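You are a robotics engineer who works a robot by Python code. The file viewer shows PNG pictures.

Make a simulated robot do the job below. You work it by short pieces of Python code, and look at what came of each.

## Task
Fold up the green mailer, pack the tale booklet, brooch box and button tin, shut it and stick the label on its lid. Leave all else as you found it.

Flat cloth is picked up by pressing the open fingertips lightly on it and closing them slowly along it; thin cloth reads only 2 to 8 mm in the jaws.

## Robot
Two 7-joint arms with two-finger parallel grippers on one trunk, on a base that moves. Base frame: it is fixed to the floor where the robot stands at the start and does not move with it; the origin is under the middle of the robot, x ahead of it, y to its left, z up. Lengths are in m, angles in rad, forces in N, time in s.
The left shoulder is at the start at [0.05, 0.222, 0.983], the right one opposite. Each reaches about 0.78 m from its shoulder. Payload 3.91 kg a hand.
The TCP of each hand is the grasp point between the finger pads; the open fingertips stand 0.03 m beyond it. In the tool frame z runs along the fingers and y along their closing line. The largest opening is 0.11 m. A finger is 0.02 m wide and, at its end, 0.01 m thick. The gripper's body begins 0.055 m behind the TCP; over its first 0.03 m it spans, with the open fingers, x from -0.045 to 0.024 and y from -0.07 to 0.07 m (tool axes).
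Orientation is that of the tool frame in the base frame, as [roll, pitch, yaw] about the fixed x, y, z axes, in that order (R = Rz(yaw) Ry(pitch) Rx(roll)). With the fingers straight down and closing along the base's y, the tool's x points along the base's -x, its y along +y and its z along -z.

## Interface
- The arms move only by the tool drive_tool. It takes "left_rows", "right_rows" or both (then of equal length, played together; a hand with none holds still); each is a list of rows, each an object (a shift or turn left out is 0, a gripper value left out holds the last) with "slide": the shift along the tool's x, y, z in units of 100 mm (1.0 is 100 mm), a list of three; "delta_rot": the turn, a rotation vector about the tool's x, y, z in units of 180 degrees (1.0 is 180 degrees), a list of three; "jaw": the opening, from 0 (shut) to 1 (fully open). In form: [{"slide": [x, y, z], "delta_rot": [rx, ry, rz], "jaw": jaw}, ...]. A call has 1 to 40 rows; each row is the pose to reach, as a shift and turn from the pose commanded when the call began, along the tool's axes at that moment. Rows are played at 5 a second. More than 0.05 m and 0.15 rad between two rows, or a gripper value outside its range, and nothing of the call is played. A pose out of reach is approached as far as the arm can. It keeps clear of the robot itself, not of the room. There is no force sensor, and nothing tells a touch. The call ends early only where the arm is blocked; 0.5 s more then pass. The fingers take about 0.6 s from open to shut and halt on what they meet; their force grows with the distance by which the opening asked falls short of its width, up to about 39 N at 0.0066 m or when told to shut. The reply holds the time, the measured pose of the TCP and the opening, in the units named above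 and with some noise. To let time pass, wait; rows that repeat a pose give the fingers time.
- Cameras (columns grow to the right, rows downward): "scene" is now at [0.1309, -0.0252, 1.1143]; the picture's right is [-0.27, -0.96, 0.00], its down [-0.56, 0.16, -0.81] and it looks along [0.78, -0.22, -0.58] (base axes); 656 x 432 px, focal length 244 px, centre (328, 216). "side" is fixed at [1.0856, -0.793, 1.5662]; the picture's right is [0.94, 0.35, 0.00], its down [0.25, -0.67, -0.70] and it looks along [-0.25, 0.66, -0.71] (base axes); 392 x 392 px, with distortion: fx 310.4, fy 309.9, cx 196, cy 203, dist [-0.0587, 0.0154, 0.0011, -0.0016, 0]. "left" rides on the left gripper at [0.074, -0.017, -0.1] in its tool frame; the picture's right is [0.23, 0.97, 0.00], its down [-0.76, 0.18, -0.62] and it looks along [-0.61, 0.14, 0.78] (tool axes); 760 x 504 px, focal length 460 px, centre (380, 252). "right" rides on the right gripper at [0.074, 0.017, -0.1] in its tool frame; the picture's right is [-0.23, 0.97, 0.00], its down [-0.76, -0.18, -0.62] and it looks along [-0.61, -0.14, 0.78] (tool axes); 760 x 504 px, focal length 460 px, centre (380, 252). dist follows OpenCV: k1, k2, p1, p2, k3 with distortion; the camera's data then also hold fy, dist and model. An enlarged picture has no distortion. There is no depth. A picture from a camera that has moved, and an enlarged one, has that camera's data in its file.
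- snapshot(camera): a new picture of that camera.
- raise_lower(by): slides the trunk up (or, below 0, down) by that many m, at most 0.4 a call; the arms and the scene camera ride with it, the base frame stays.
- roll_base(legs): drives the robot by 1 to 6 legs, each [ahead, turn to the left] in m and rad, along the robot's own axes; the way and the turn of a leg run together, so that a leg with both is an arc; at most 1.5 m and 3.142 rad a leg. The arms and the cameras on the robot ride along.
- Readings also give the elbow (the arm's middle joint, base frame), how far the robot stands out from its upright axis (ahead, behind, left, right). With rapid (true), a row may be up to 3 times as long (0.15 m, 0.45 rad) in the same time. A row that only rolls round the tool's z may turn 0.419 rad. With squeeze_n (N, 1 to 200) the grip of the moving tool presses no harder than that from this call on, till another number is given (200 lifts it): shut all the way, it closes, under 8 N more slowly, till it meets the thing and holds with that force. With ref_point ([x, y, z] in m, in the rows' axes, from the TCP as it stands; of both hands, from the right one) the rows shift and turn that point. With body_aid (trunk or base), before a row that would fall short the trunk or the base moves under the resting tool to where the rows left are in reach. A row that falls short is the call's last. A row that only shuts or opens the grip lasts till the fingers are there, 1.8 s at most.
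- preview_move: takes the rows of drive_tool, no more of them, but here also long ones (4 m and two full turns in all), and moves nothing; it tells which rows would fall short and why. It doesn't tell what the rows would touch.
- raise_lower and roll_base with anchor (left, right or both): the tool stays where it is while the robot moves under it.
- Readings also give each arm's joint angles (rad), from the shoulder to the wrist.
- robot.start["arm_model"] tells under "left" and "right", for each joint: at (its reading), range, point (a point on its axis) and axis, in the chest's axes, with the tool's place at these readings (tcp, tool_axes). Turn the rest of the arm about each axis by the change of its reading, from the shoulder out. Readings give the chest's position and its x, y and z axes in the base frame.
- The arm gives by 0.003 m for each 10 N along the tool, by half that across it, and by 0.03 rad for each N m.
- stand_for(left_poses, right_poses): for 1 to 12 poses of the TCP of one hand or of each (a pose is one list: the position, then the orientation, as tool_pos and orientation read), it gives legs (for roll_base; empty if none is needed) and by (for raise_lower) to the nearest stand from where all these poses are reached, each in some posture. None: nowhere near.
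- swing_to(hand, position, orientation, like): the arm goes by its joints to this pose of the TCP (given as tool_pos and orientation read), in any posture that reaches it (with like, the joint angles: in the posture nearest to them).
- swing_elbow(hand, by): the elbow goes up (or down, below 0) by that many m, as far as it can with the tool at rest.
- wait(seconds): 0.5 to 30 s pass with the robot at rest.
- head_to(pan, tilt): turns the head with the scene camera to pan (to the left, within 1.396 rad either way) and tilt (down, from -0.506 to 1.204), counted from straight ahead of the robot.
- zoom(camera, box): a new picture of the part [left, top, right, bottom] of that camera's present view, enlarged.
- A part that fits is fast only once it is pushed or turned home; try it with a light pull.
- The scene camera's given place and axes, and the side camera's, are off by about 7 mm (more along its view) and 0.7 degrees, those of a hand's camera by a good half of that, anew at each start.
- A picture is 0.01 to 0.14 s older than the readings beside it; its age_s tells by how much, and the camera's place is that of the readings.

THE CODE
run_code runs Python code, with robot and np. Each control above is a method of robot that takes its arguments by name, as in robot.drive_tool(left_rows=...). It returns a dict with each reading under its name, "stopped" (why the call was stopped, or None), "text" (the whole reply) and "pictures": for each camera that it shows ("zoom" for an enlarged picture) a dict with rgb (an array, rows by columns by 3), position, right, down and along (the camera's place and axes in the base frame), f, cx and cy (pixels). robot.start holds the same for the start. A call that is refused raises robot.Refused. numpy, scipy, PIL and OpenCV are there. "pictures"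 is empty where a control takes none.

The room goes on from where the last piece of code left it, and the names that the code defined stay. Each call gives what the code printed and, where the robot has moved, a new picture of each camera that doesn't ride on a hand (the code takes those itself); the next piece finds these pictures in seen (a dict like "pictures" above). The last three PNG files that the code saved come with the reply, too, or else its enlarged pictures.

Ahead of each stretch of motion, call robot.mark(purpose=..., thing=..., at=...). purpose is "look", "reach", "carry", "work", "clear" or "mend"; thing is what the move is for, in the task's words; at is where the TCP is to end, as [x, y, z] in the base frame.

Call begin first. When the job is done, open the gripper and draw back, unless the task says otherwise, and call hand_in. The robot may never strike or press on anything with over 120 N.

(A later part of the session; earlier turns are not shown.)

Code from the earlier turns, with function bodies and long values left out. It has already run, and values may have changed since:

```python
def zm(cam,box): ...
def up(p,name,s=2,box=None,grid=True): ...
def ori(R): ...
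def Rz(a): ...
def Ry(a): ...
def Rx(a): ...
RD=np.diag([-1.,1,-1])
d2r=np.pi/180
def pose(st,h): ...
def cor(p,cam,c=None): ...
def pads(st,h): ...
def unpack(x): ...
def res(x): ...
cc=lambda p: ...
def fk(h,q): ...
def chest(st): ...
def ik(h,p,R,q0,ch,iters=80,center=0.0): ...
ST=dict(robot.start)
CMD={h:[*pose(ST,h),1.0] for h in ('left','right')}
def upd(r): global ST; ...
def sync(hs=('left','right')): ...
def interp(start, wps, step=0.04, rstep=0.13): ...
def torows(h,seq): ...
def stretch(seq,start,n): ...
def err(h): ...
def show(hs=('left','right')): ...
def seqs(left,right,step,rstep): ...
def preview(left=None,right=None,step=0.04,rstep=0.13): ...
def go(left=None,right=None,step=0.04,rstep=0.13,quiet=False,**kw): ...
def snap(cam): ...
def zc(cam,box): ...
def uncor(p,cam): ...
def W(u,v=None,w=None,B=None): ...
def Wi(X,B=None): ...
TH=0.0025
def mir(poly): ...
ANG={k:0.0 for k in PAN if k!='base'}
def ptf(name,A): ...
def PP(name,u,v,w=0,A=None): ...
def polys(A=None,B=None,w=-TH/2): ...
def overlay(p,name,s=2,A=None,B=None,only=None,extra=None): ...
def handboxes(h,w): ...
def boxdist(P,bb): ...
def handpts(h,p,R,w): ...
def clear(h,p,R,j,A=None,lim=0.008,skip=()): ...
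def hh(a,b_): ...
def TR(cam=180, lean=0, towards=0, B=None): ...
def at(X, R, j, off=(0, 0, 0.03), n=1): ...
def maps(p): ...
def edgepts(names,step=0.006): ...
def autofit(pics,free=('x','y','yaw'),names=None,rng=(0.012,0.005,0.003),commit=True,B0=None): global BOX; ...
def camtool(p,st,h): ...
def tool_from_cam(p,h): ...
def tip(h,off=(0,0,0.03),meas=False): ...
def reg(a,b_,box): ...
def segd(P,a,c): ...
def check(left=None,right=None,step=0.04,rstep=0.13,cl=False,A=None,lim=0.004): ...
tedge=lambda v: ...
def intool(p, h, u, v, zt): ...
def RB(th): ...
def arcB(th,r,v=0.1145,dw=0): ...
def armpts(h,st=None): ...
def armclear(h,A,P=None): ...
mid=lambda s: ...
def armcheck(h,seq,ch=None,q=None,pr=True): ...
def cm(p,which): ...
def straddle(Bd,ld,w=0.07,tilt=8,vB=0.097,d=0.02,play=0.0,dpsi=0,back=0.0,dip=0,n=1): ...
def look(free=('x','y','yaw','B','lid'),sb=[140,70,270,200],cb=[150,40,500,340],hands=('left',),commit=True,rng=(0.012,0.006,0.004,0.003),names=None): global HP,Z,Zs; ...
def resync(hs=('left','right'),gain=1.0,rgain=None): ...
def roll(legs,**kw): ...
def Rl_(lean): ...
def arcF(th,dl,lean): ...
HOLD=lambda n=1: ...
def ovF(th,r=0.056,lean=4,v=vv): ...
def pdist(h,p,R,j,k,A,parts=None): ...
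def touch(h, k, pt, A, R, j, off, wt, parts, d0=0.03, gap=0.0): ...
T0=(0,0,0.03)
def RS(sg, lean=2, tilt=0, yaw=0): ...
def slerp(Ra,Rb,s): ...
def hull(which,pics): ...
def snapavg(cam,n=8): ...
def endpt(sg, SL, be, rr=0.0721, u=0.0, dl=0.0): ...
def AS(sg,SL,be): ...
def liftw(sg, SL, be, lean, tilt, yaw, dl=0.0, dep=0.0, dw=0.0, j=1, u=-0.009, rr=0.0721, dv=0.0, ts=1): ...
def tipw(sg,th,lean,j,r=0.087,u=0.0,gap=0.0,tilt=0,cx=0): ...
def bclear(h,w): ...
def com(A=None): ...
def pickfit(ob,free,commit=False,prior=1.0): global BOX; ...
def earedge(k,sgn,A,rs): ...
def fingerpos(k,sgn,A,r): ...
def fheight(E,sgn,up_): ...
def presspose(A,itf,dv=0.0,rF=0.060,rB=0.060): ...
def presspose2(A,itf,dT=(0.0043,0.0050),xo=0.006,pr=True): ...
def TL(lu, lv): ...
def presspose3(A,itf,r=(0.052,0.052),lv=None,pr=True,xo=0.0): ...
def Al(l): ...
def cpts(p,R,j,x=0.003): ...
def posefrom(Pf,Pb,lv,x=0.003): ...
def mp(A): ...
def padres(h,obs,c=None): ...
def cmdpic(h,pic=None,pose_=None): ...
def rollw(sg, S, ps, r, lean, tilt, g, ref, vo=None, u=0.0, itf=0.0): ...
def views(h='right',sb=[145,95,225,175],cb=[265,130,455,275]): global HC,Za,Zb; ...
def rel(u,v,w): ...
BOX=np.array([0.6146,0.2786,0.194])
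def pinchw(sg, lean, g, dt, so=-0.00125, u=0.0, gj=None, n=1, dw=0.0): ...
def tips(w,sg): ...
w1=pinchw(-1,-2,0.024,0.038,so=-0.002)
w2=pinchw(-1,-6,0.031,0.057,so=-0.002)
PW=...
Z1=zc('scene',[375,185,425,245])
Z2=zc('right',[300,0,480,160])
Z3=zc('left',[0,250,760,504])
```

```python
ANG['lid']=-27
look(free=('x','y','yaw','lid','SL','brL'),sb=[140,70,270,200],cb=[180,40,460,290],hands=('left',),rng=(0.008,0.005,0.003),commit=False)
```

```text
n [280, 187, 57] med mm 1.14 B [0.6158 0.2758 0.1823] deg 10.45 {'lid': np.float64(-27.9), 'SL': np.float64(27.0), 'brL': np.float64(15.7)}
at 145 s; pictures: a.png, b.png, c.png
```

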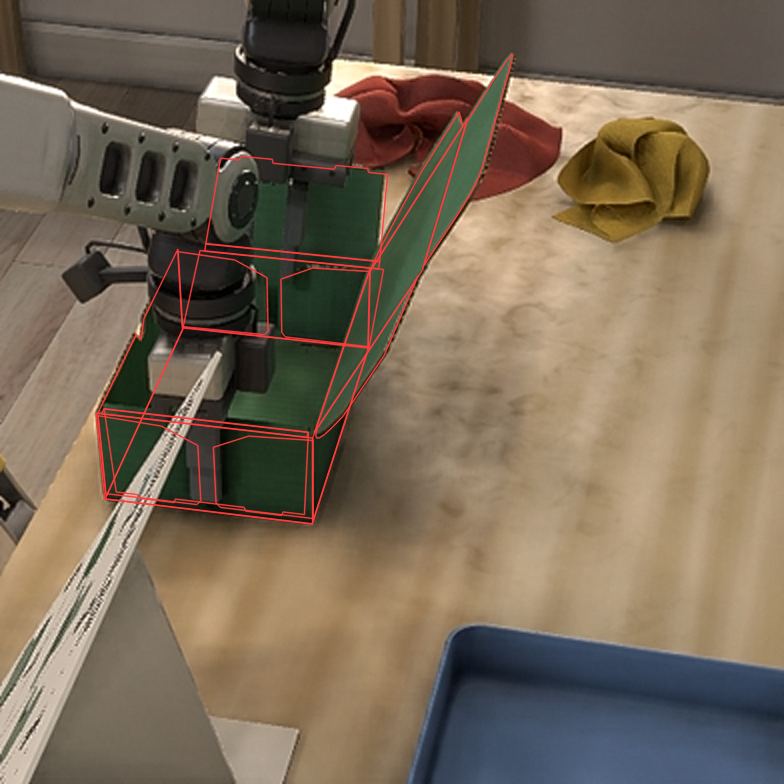

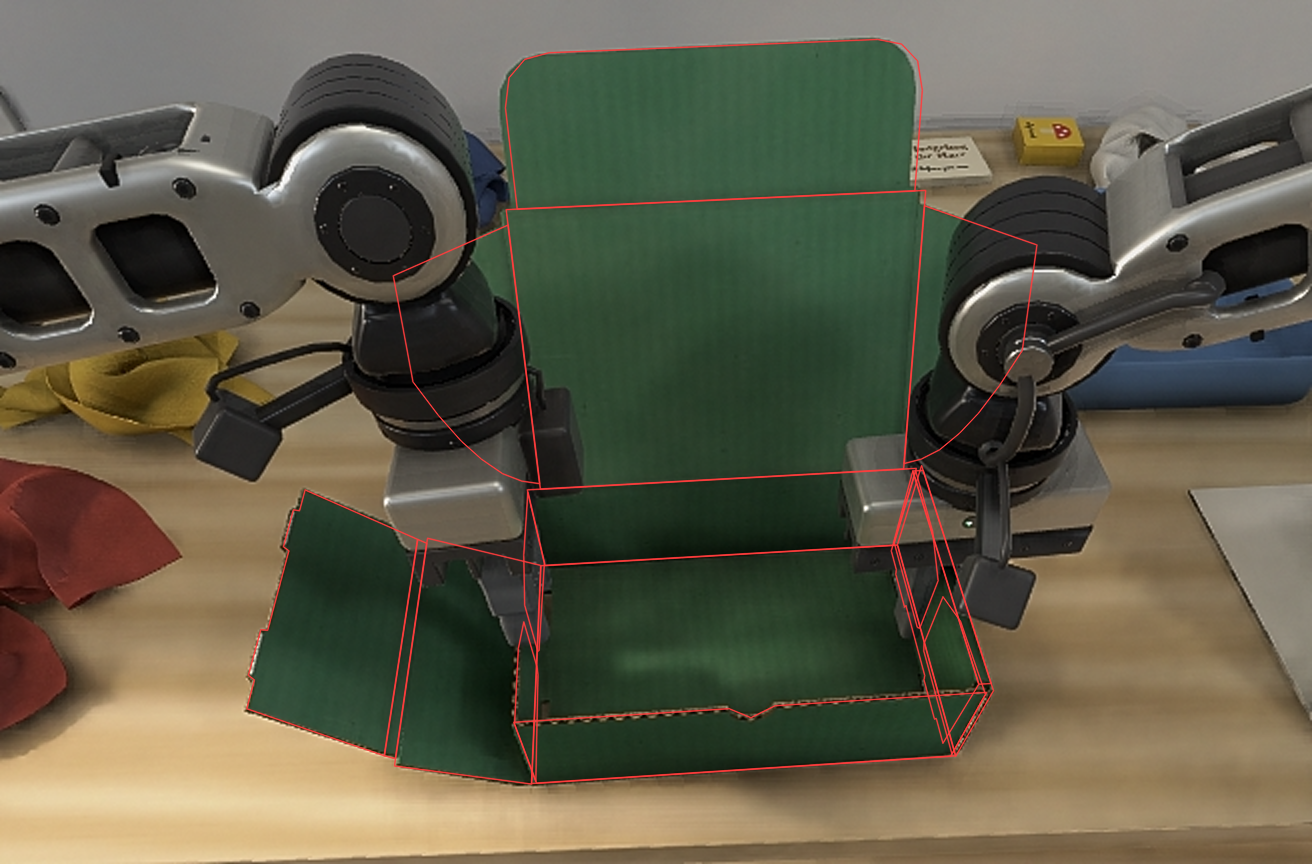

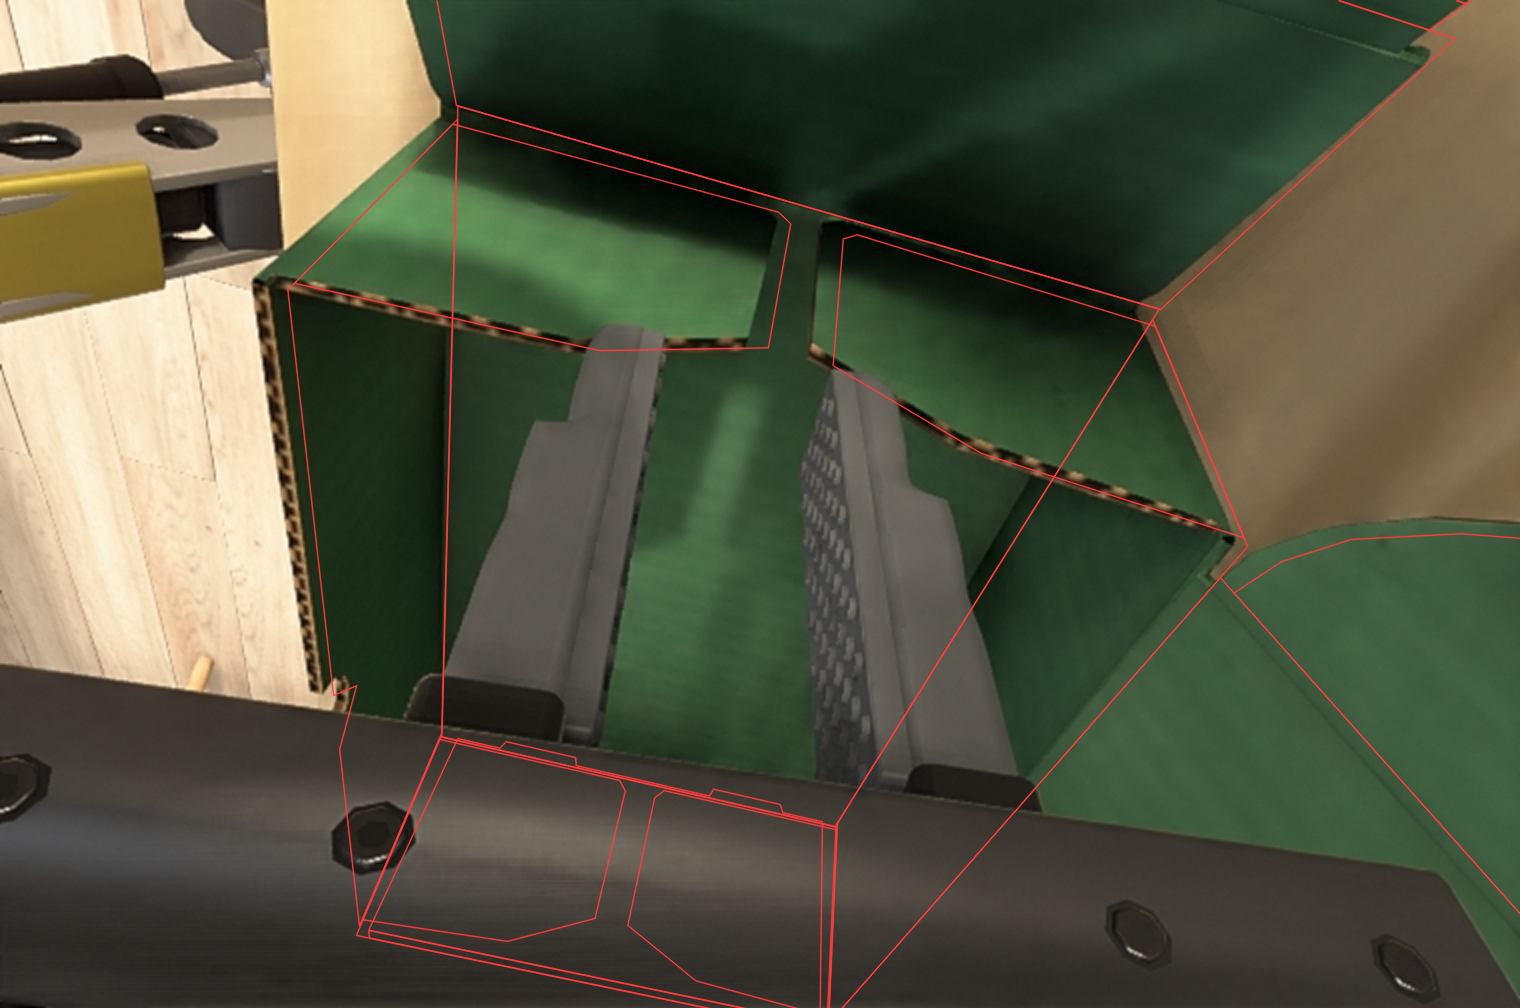

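```python
ANG.update(AS(1,28,18));ANG['lid']=-27.5;ANG.update(eFL=87,eBL=87)
def RL(hd,lean,tilt=0):
    # left hand between heading 90 (hd=1) and heading 180 (hd=0)
    return Rz(BOX[2])@Rx(-lean*d2r)@Ry(tilt*d2r)@Rz(-hd*np.pi/2)@RD
print(np.abs(RL(0,20,-5)-RS(1,20,-5)).max(), np.abs(RL(1,5)-TL(0,5)).max())
jl=CMD['left'][2]
def slidew(back,gap,j=0.85,lean=42):
    w=tipw(1,30.5,lean,j,u=0.0,tilt=-5,cx=0.010);R=w[1];Rb=Rz(-BOX[2])@R
    d=np.array([0,np.cos(46*d2r),np.sin(46*d2r)]);n=np.array([0,np.sin(46*d2r),-np.cos(46*d2r)])
    return (w[0]+Rz(BOX[2])@(d*back+n*gap),R,j,1)
LA=[at(W(-0.005,0.110,0.078),CMD['left'][1],jl,T0),at(W(-0.008,0.135,0.112),RL(0.82,9,-2),0.35,T0),at(W(-0.012,0.185,0.135),RL(0.5,20,-4),0.6,T0),
    at(W(-0.012,0.222,0.134),RL(0.2,31,-5),0.8,T0),slidew(0.066,0.022,0.85,38),slidew(0.03,0.014,0.85,40),slidew(0.0,0.005)]
for w in LA: print(Wi(w[0]+w[1]@np.array(T0)).round(4))
check(LA,None,rstep=0.148,cl=True,lim=0.008)
LR=[tipw(1,t,np.interp(t,[30,85],[42,44]),0.85,u=0.0,tilt=-5,cx=0.010) for t in (36,44,52,60,68,75,81,85)]
for w,t in zip(LR,(36,44,52,60,68,75,81,85)): print(t,clear('left',*w[:3],A=AS(1,t-2.3,18),lim=0.008))
```

```text
0.0 0.0
[-0.005  0.11   0.078]
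[-0.008  0.135  0.112]
[-0.012  0.185  0.135]
[-0.012  0.222  0.134]
[0.01   0.2167 0.1035]
[0.01   0.187  0.0844]
[0.01   0.1607 0.0703]
left ik err 0.0000 board: arm 0.404 hand 0.394  joint margin 0.24  things 0.063 q [ 1.1   1.25 -1.33  2.16  1.74 -0.83  0.85] elbow [0.333 0.767 1.048]
hand-hand (112.8, 'body')
left 16 [('IL', 'tip+', 4.2), ('IL', 'fin+', 3.0)]
17 rows: every row is in reach
36 [('IL', 'tip+', 0.4), ('IL', 'fin+', 2.1)]
44 [('IL', 'tip+', 0.5), ('IL', 'fin+', 5.8)]
52 [('brL', 'tip+', 7.9), ('IL', 'tip+', 0.6)]
60 [('brL', 'tip+', 7.6), ('IL', 'tip+', 0.6)]
68 [('brL', 'tip+', 7.0), ('IL', 'tip+', 0.6)]
75 [('brL', 'tip+', 6.4), ('IL', 'tip+', 0.7)]
81 [('brL', 'tip+', 5.8), ('IL', 'tip+', 0.7)]
85 [('brL', 'tip+', 5.4), ('IL', 'tip+', 0.7)]
at 145 s; pictures: scene, side
```

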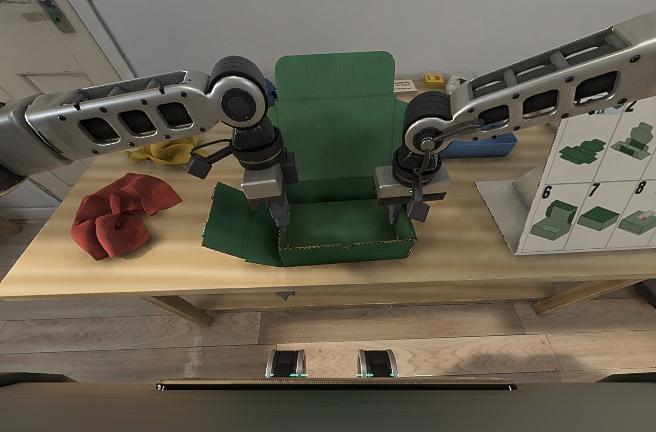

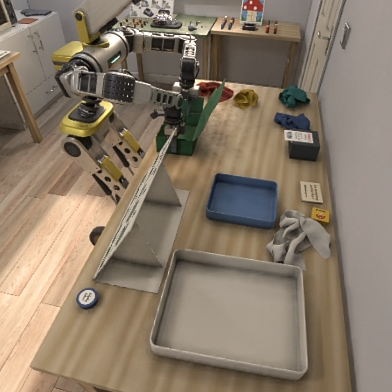

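```python
robot.mark(purpose='reach',thing='green mailer (left side flap)',at=LA[-1][0].tolist())
S_,n_=seqs(LA[:5],None,0.04,0.148)
rp=(CMD['right'][0]-[0,0,0.003],None,None,1)
go(LA[:5],[rp,HOLD(n_-1)],rstep=0.148)
views(cb=[180,110,440,290])
```

```text
left pos [0.5763 0.5076 0.91  ] err mm [-1. -1. -0.] deg [ 0.1 -0.  -0.1] w 0.0937 q [ 1.12  1.38 -1.22  2.16  1.87 -1.    0.74] elbow [0.298 0.776 1.07 ]
right pos [0.6368 0.167  0.8272] err mm [-0.3  1.   4. ] deg [ 2.   0.2 -0.1] w 0.01 q [ 1.87  0.55 -2.2   1.96 -1.52  1.08 -1.89] elbow [ 0.583 -0.072  1.161]
at 149 s; pictures: scene, side, a.png, b.png, c.png
```

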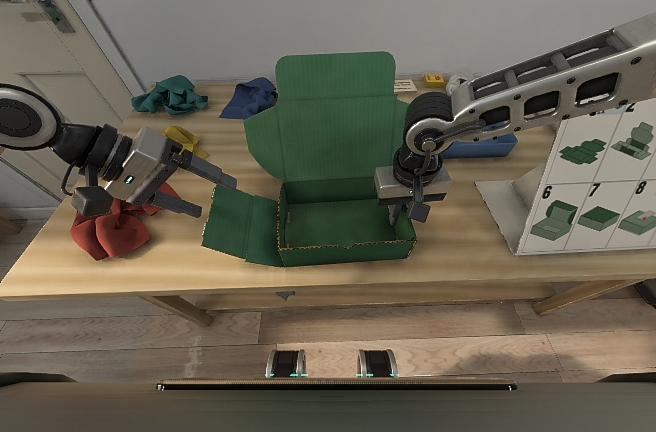

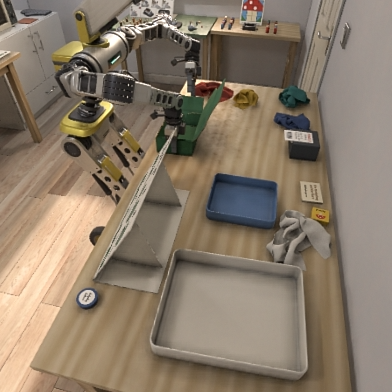

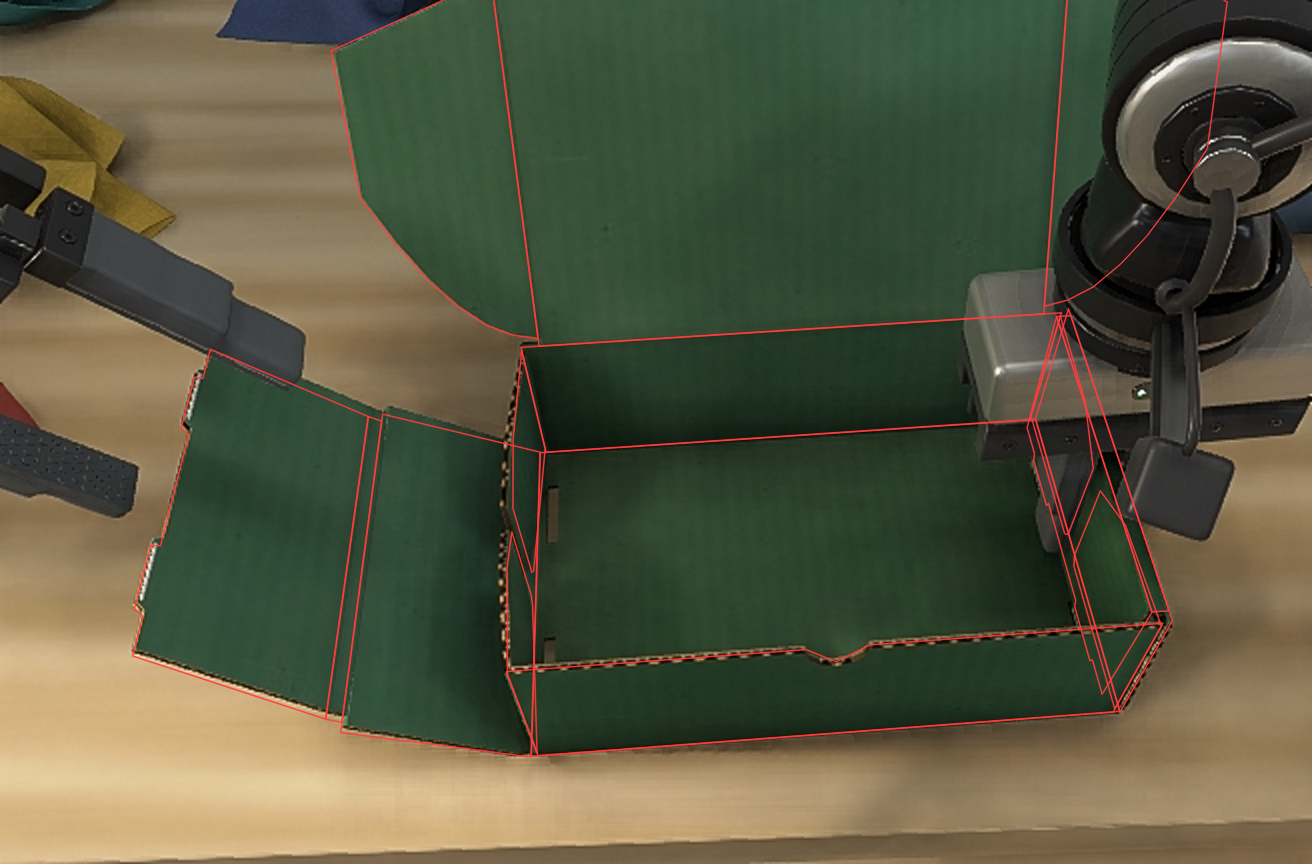

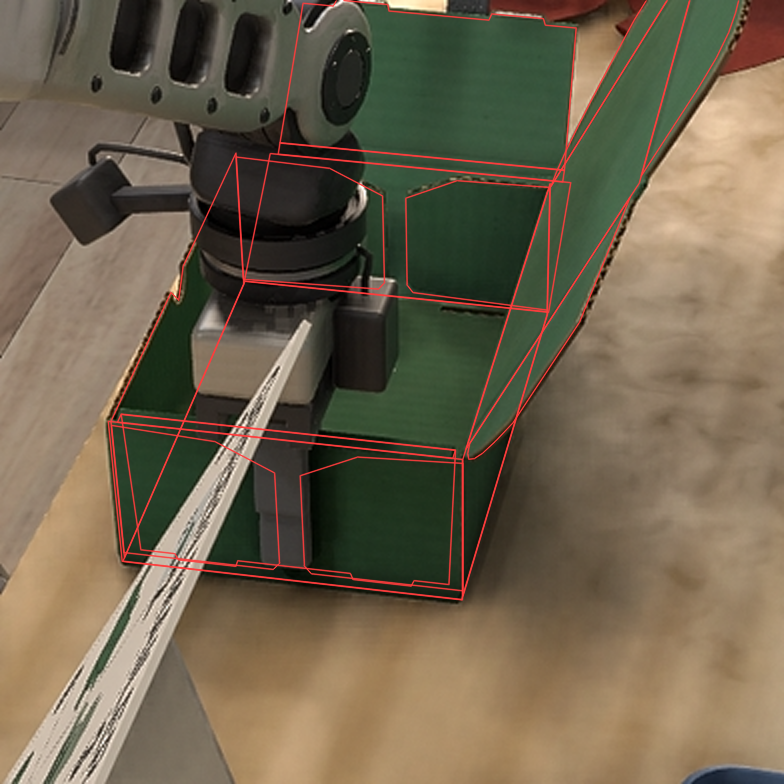

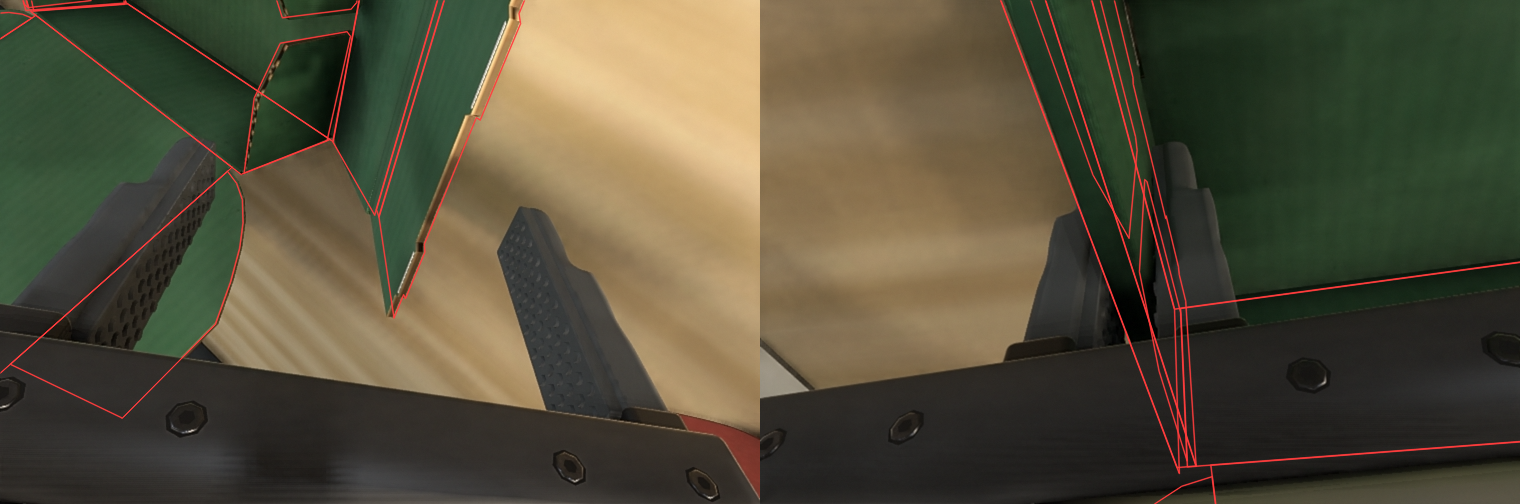

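```python
robot.mark(purpose='work',thing='green mailer (left side wall)',at=LR[-1][0].tolist())
go(LA[5:]+LR[:5],None,rstep=0.148);show(['right'])
ANG.update(AS(1,64,24));ANG.update(eFL=88,eBL=88)
views(cb=[180,110,440,290])
```

```text
left pos [0.5954 0.4103 0.9182] err mm [-0.9 -1.7  1.8] deg [ 0.1 -0.  -0. ] w 0.094 q [ 1.16  1.12 -1.27  2.21  1.67 -0.9   1.08] elbow [0.372 0.754 1.045]
right pos [0.6368 0.167  0.8272] err mm [-0.3  1.   4. ] deg [ 2.   0.2 -0.1] w 0.01 q [ 1.86  0.55 -2.2   1.96 -1.52  1.08 -1.89] elbow [ 0.584 -0.07   1.162]
at 151 s; pictures: scene, side, a.png, b.png, c.png
```

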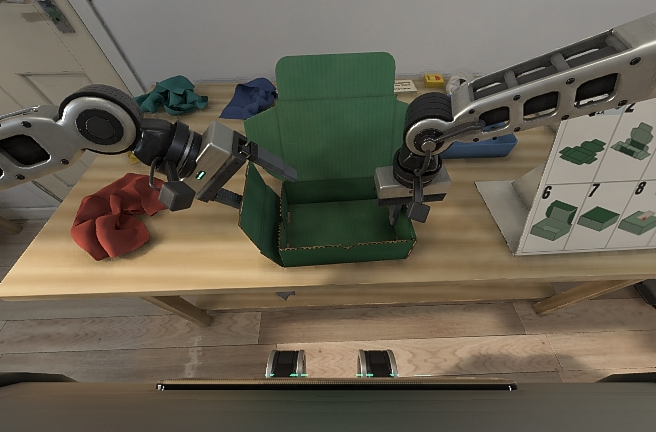

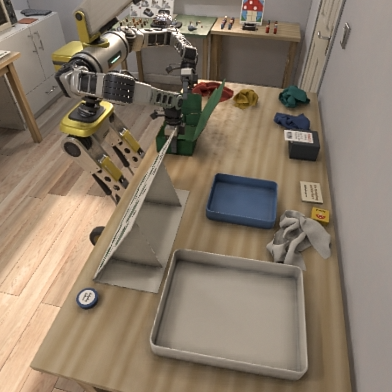

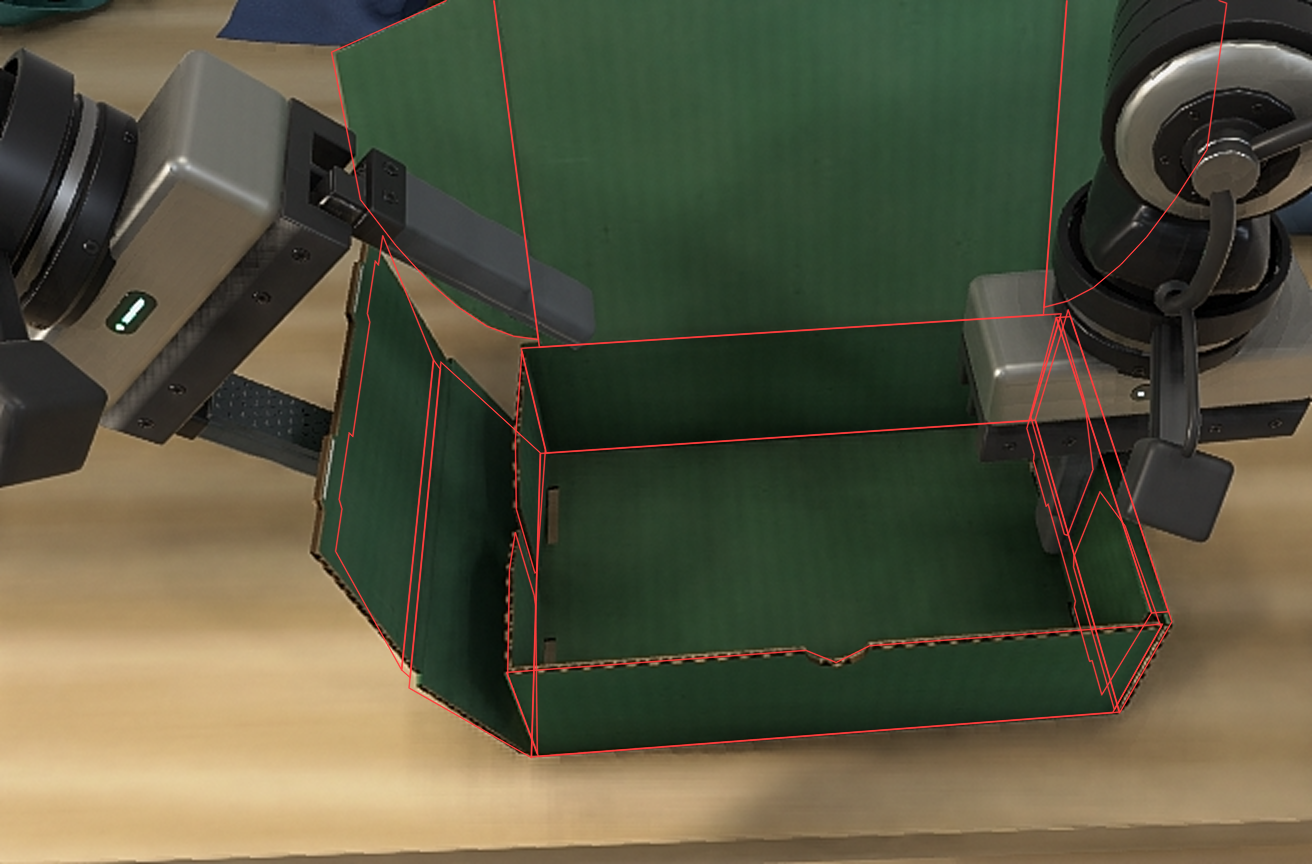

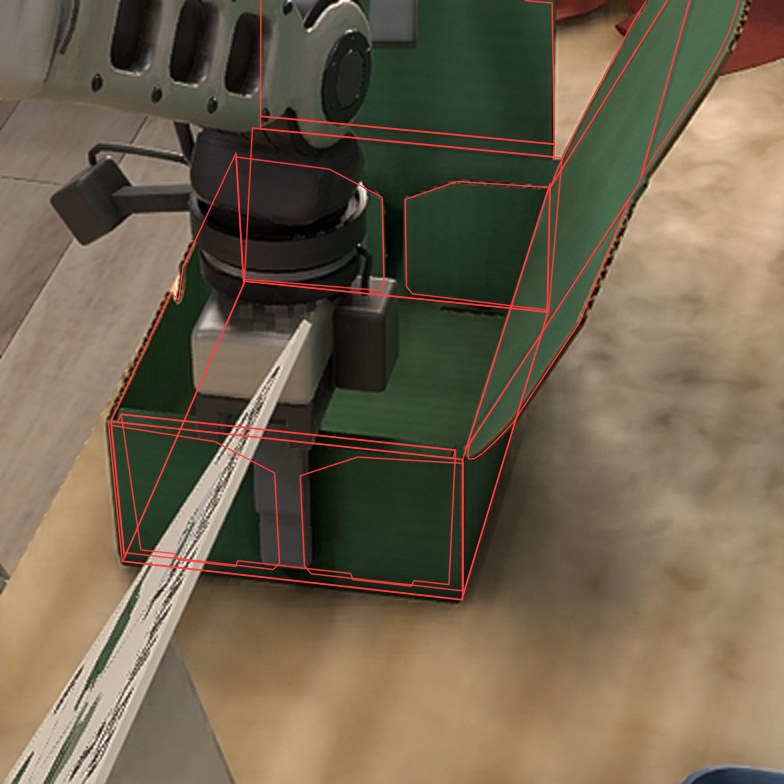

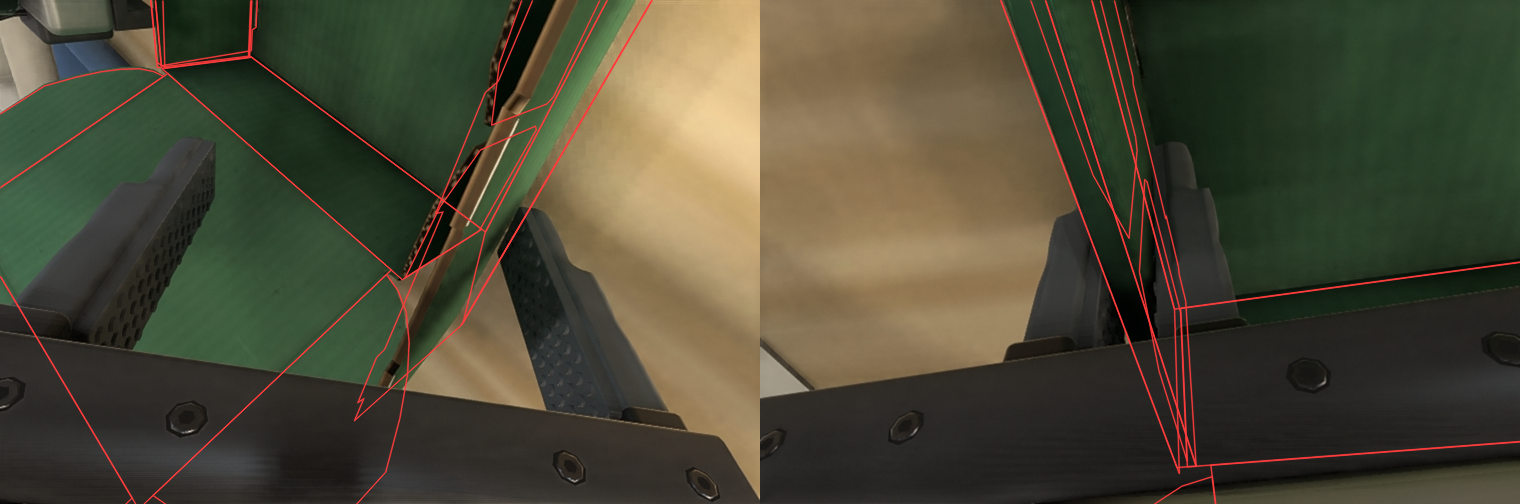

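```python
def inw(sg,S,ps,r,lean,so,u=0.0):
    k='IL' if sg>0 else 'IR';A={**ANG,**AS(sg,S,ps-S)};Rk,t=ptf(k,A)
    X=Rk@np.array([u,sg*(0.1935+r),-TH])+t;R=RS(sg,lean,0);Rb=Rz(-BOX[2])@R
    g=(np.array([u,sg*(0.1157-so),0.0706])-X)@(sg*Rb[:,1])
    return at(W(X),R,g/0.11,(0,-sg*g/2,0.03)),A
def delay(ws,j0):
    js=[j0]+[w[2] for w in ws[:-1]]
    return [(w[0],w[1],j,1) for w,j in zip(ws,js)]
RA=[(84,98,0.018,44,-5,0.080),(88,100,0.028,44,-5,0.068),(90,104,0.038,44,-4,0.056),(90,116,0.040,44,-4,0.048),(90,128,0.040,44,-3,0.042),(90,139,0.040,44,-2,0.038),(90,150,0.040,44,-2,0.034),(90,154,0.040,43,-1,0.020),(90,155,0.040,40,0,0.008),(90,156,0.040,33,0,0.0),(90,157,0.040,25,0,0.0),(90,158,0.040,17,0,0.0)]
WA=[rollw(1,*s,'o') for s in RA]
RB2=[(90,160,0.042,9,0,0.014),(89,164,0.045,2,0,0.032),(88,170,0.049,0,0,0.052)]
WB=[rollw(1,*s,'i') for s in RB2]
RC=[(86.5,180,0.053,0,-0.015),(86,192,0.055,0,-0.014),(88,205,0.056,-1,-0.007),(90,219,0.057,-2.5,-0.0025),(90,233,0.058,-4,-0.0015),(90,245,0.059,-5,-0.00125),(90,255,0.0595,-6,-0.00125)]
WC=[inw(1,*s) for s in RC]
for w,A in WA+WB+WC: print(round(A['SL']+A['brL']*2),round(w[2]*0.11,4),tips(w,1)[1::2],clear('left',*w[:3],A=A,lim=0.003))
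check(LR[5:7]+[w for w,A in WA+WB+WC],None,rstep=0.148)
```

```text
98 0.08 (array([-0.0068,  0.0943]), array([0.0507, 0.1498])) [('IL', 'tip+', 1.3)]
100 0.068 (array([0.0008, 0.1044]), array([0.0498, 0.1516])) [('IL', 'tip+', 1.3)]
104 0.056 (array([0.0081, 0.1138]), array([0.0484, 0.1527])) [('IL', 'tip+', 1.3)]
116 0.048 (array([0.0172, 0.1132]), array([0.0517, 0.1465])) [('IL', 'tip+', 0.2)]
128 0.042 (array([0.0252, 0.1088]), array([0.0554, 0.138 ])) [('IL', 'tip+', 0.2)]
139 0.038 (array([0.0313, 0.1038]), array([0.0587, 0.1302])) [('IL', 'tip+', 0.1)]
150 0.034 (array([0.0358, 0.099 ]), array([0.0602, 0.1226])) [('IL', 'tip+', -0.2)]
154 0.02 (array([0.0374, 0.0968]), array([0.052 , 0.1105])) [('IL', 'tip+', -0.4)]
155 0.008 (array([0.038 , 0.0958]), array([0.0441, 0.1009])) [('IL', 'tip+', -0.4)]
156 0.0 (array([0.0387, 0.0943]), array([0.0387, 0.0943])) [('IL', 'tip+', -0.2), ('IL', 'tip-', 1.4)]
157 0.0 (array([0.0395, 0.0926]), array([0.0395, 0.0926])) [('IL', 'tip+', -0.0), ('IL', 'tip-', 0.3)]
158 0.0 (array([0.0397, 0.0924]), array([0.0397, 0.0924])) [('IL', 'tip+', 0.8), ('IL', 'tip-', -0.1)]
160 0.014 (array([0.0281, 0.0904]), array([0.0419, 0.0926])) [('IL', 'tip-', 0.1)]
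164 0.032 (array([0.0126, 0.0899]), array([0.0446, 0.0911])) [('IL', 'tip-', -0.3)]
170 0.052 (array([-0.003 ,  0.0864]), array([0.049 , 0.0864])) [('IL', 'tip-', -0.1)]
180 0.0677 (array([-0.015,  0.076]), array([0.0527, 0.076 ])) [('IL', 'tip-', 0.0)]
192 0.0676 (array([-0.014 ,  0.0641]), array([0.0536, 0.0641])) [('IL', 'tip-', 0.0)]
205 0.0611 (array([-0.0073,  0.0524]), array([0.0538, 0.0513])) [('IL', 'tip-', 0.4)]
219 0.0544 (array([-0.0038,  0.0406]), array([0.0505, 0.0382])) [('eFL', 'tip+', 2.3), ('eBL', 'tip+', 2.3), ('SL', 'tip+', 1.5), ('SL', 'fin+', 1.2), ('brL', 'fin+', 1.2), ('IL', 'tip-', 1.1)]
233 0.046 (array([-0.0043,  0.0301]), array([0.0416, 0.0269])) [('eFL', 'tip+', 1.8), ('eFL', 'fin+', 2.0), ('eBL', 'tip+', 1.8), ('eBL', 'fin+', 2.0), ('SL', 'tip+', 1.4), ('SL', 'fin+', 0.2), ('brL', 'fin+', 0.2), ('IL', 'tip-', 1.1)]
245 0.0376 (array([-0.0055,  0.0222]), array([0.0319, 0.0189])) [('eFL', 'tip+', 2.4), ('eFL', 'fin+', 1.9), ('eBL', 'tip+', 2.4), ('eBL', 'fin+', 1.9), ('SL', 'tip+', 2.3), ('SL', 'fin+', -0.0), ('brL', 'fin+', -0.0), ('IL', 'tip-', 0.4)]
255 0.0296 (array([-0.0069,  0.0173]), array([0.0226, 0.0142])) [('eFL', 'fin+', 2.2), ('eBL', 'fin+', 2.2), ('SL', 'fin+', -0.0), ('brL', 'fin+', -0.0), ('IL', 'tip-', 0.1)]
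left ik err 0.0002 board: arm 0.358 hand 0.345  joint margin 0.27  things 0.140 q [ 1.41  0.49 -1.66  1.93  1.38 -1.57  1.53] elbow [0.513 0.633 1.051]
hand-hand (64.2, 'body')
24 rows: every row is in reach
at 151 s; pictures: scene, side
```

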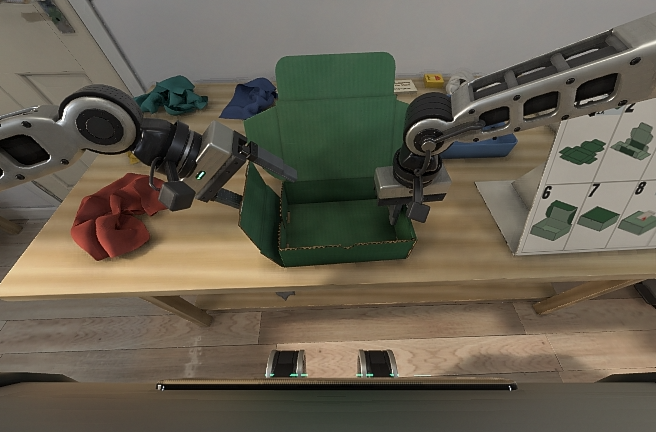

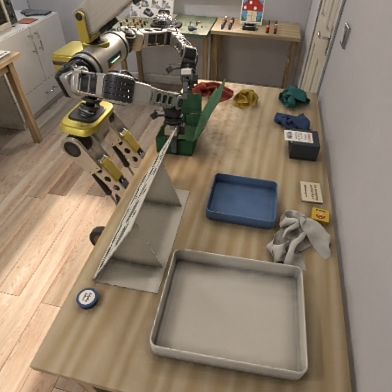

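```python
ws=LR[5:7]+[w for w,A in WA+WB+WC[:1]]
wd=delay(ws,CMD['left'][2]);wd[-1]=(*ws[-1][:3],1)
go(wd,None,rstep=0.148);show(['right'])
ANG.update(AS(1,86.5,93.5));ANG.update(eFL=89,eBL=89)
views(cb=[230,130,420,275])
```

```text
left pos [0.5974 0.3729 0.889 ] err mm [ 0.7  1.4 -0. ] deg [ 0.  -0.  -0.1] w 0.0681 q [ 1.52  0.54 -1.57  1.99  1.52 -1.57  1.52] elbow [0.509 0.649 1.081]
right pos [0.6368 0.167  0.8271] err mm [-0.3  1.   3.9] deg [ 2.   0.2 -0.1] w 0.01 q [ 1.87  0.55 -2.2   1.97 -1.51  1.08 -1.89] elbow [ 0.583 -0.07   1.161]
at 155 s; pictures: scene, side, a.png, b.png, c.png
```

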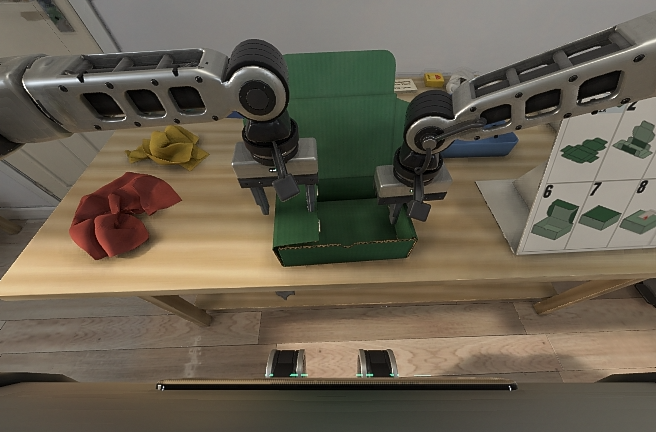

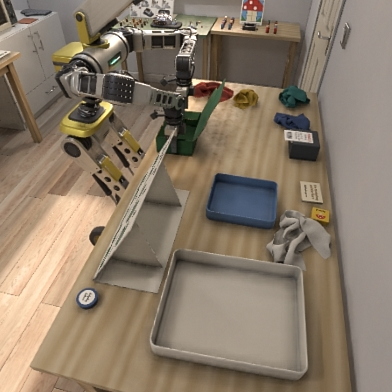

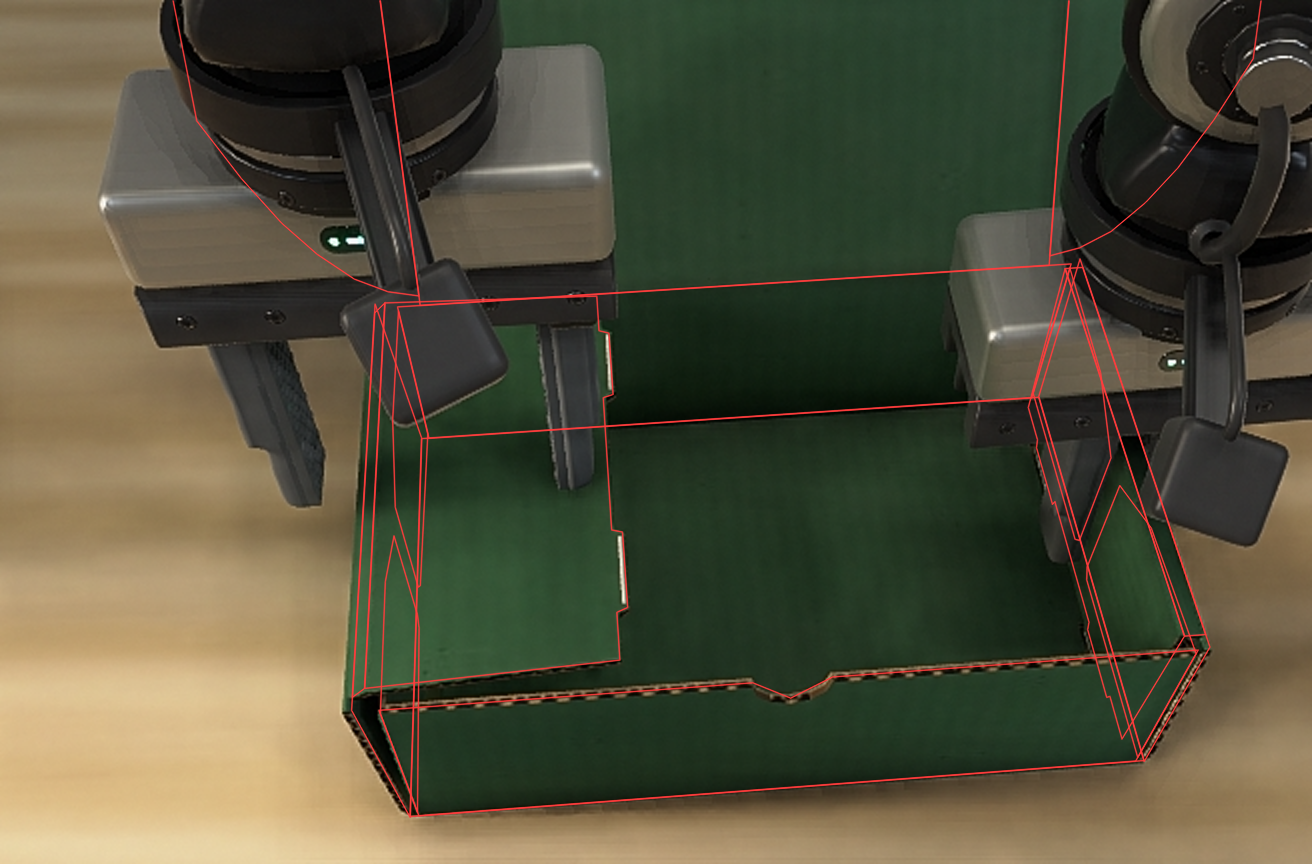

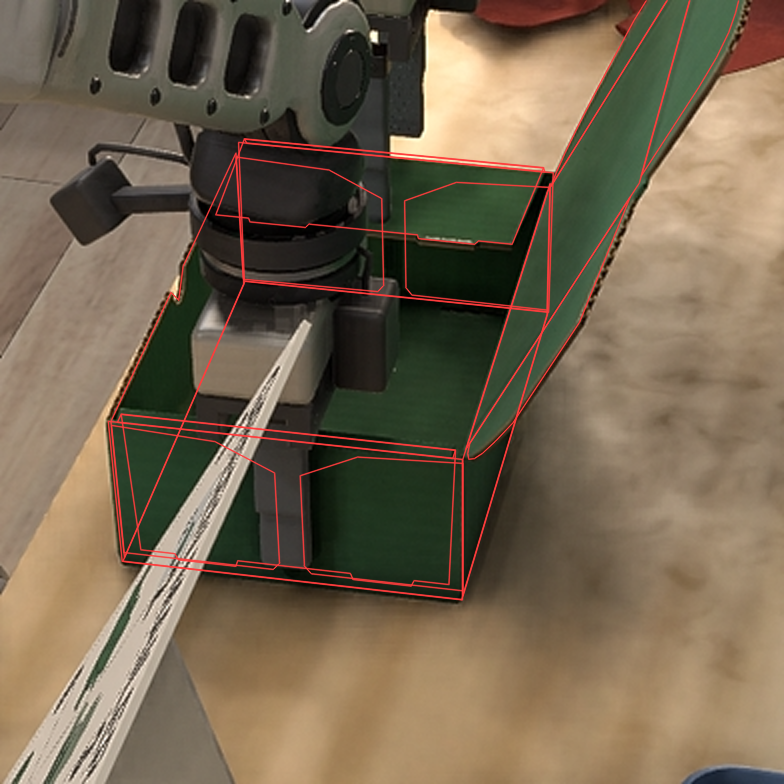

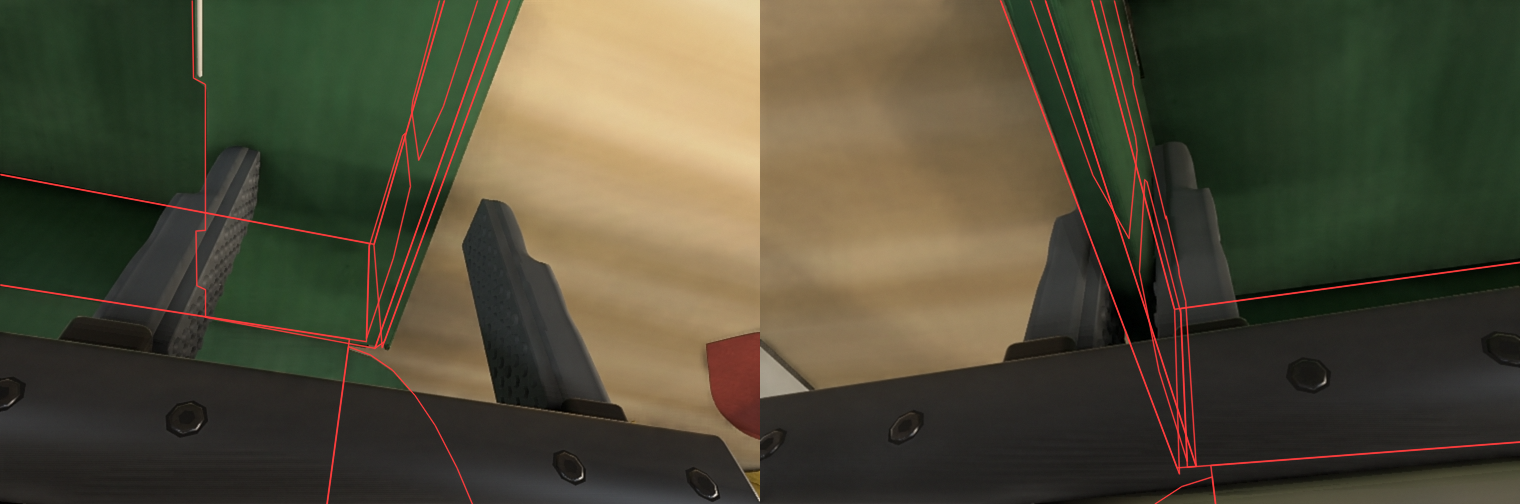

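```python
ws=[w for w,A in WC[1:]]+[pinchw(1,-6,0.0235,0.0555),pinchw(1,-5,0.0175,0.056),pinchw(1,-4,0.0124,0.056)]
wd=delay(ws,CMD['left'][2])+[pinchw(1,-4,0.0124,0.056,gj=0.006)]
print([round(w[2]*0.11,4) for w in wd])
go(wd,None,rstep=0.148);show(['right'])
ANG.update(AS(1,90,180));ANG.update(eFL=90,eBL=90)
views(cb=[250,150,440,275])
up(zc('left',[280,0,460,160]),'b.png',2)
print(tips((*pose(ST,'left'),ST['left_grip_width']/0.11),1))
```

```text
[np.float64(0.0677), np.float64(0.0676), np.float64(0.0611), np.float64(0.0544), np.float64(0.046), np.float64(0.0376), np.float64(0.0296), 0.0235, 0.0175, 0.006]
left pos [0.5938 0.387  0.8324] err mm [0.1 0.  5.2] deg [-1.4 -0.5 -0.1] w 0.0101 q [ 1.42  0.56 -1.66  1.97  1.38 -1.52  1.51] elbow [0.504 0.653 1.054]
right pos [0.6367 0.1671 0.827 ] err mm [-0.4  1.1  3.8] deg [ 2.   0.2 -0.2] w 0.01 q [ 1.87  0.55 -2.2   1.96 -1.51  1.08 -1.89] elbow [ 0.583 -0.07   1.161]
('outer s,w', array([-0.0032,  0.0196]), 'inner', array([0.0068, 0.0192]))
at 157 s; pictures: scene, side, a.png, c.png, b.png
```

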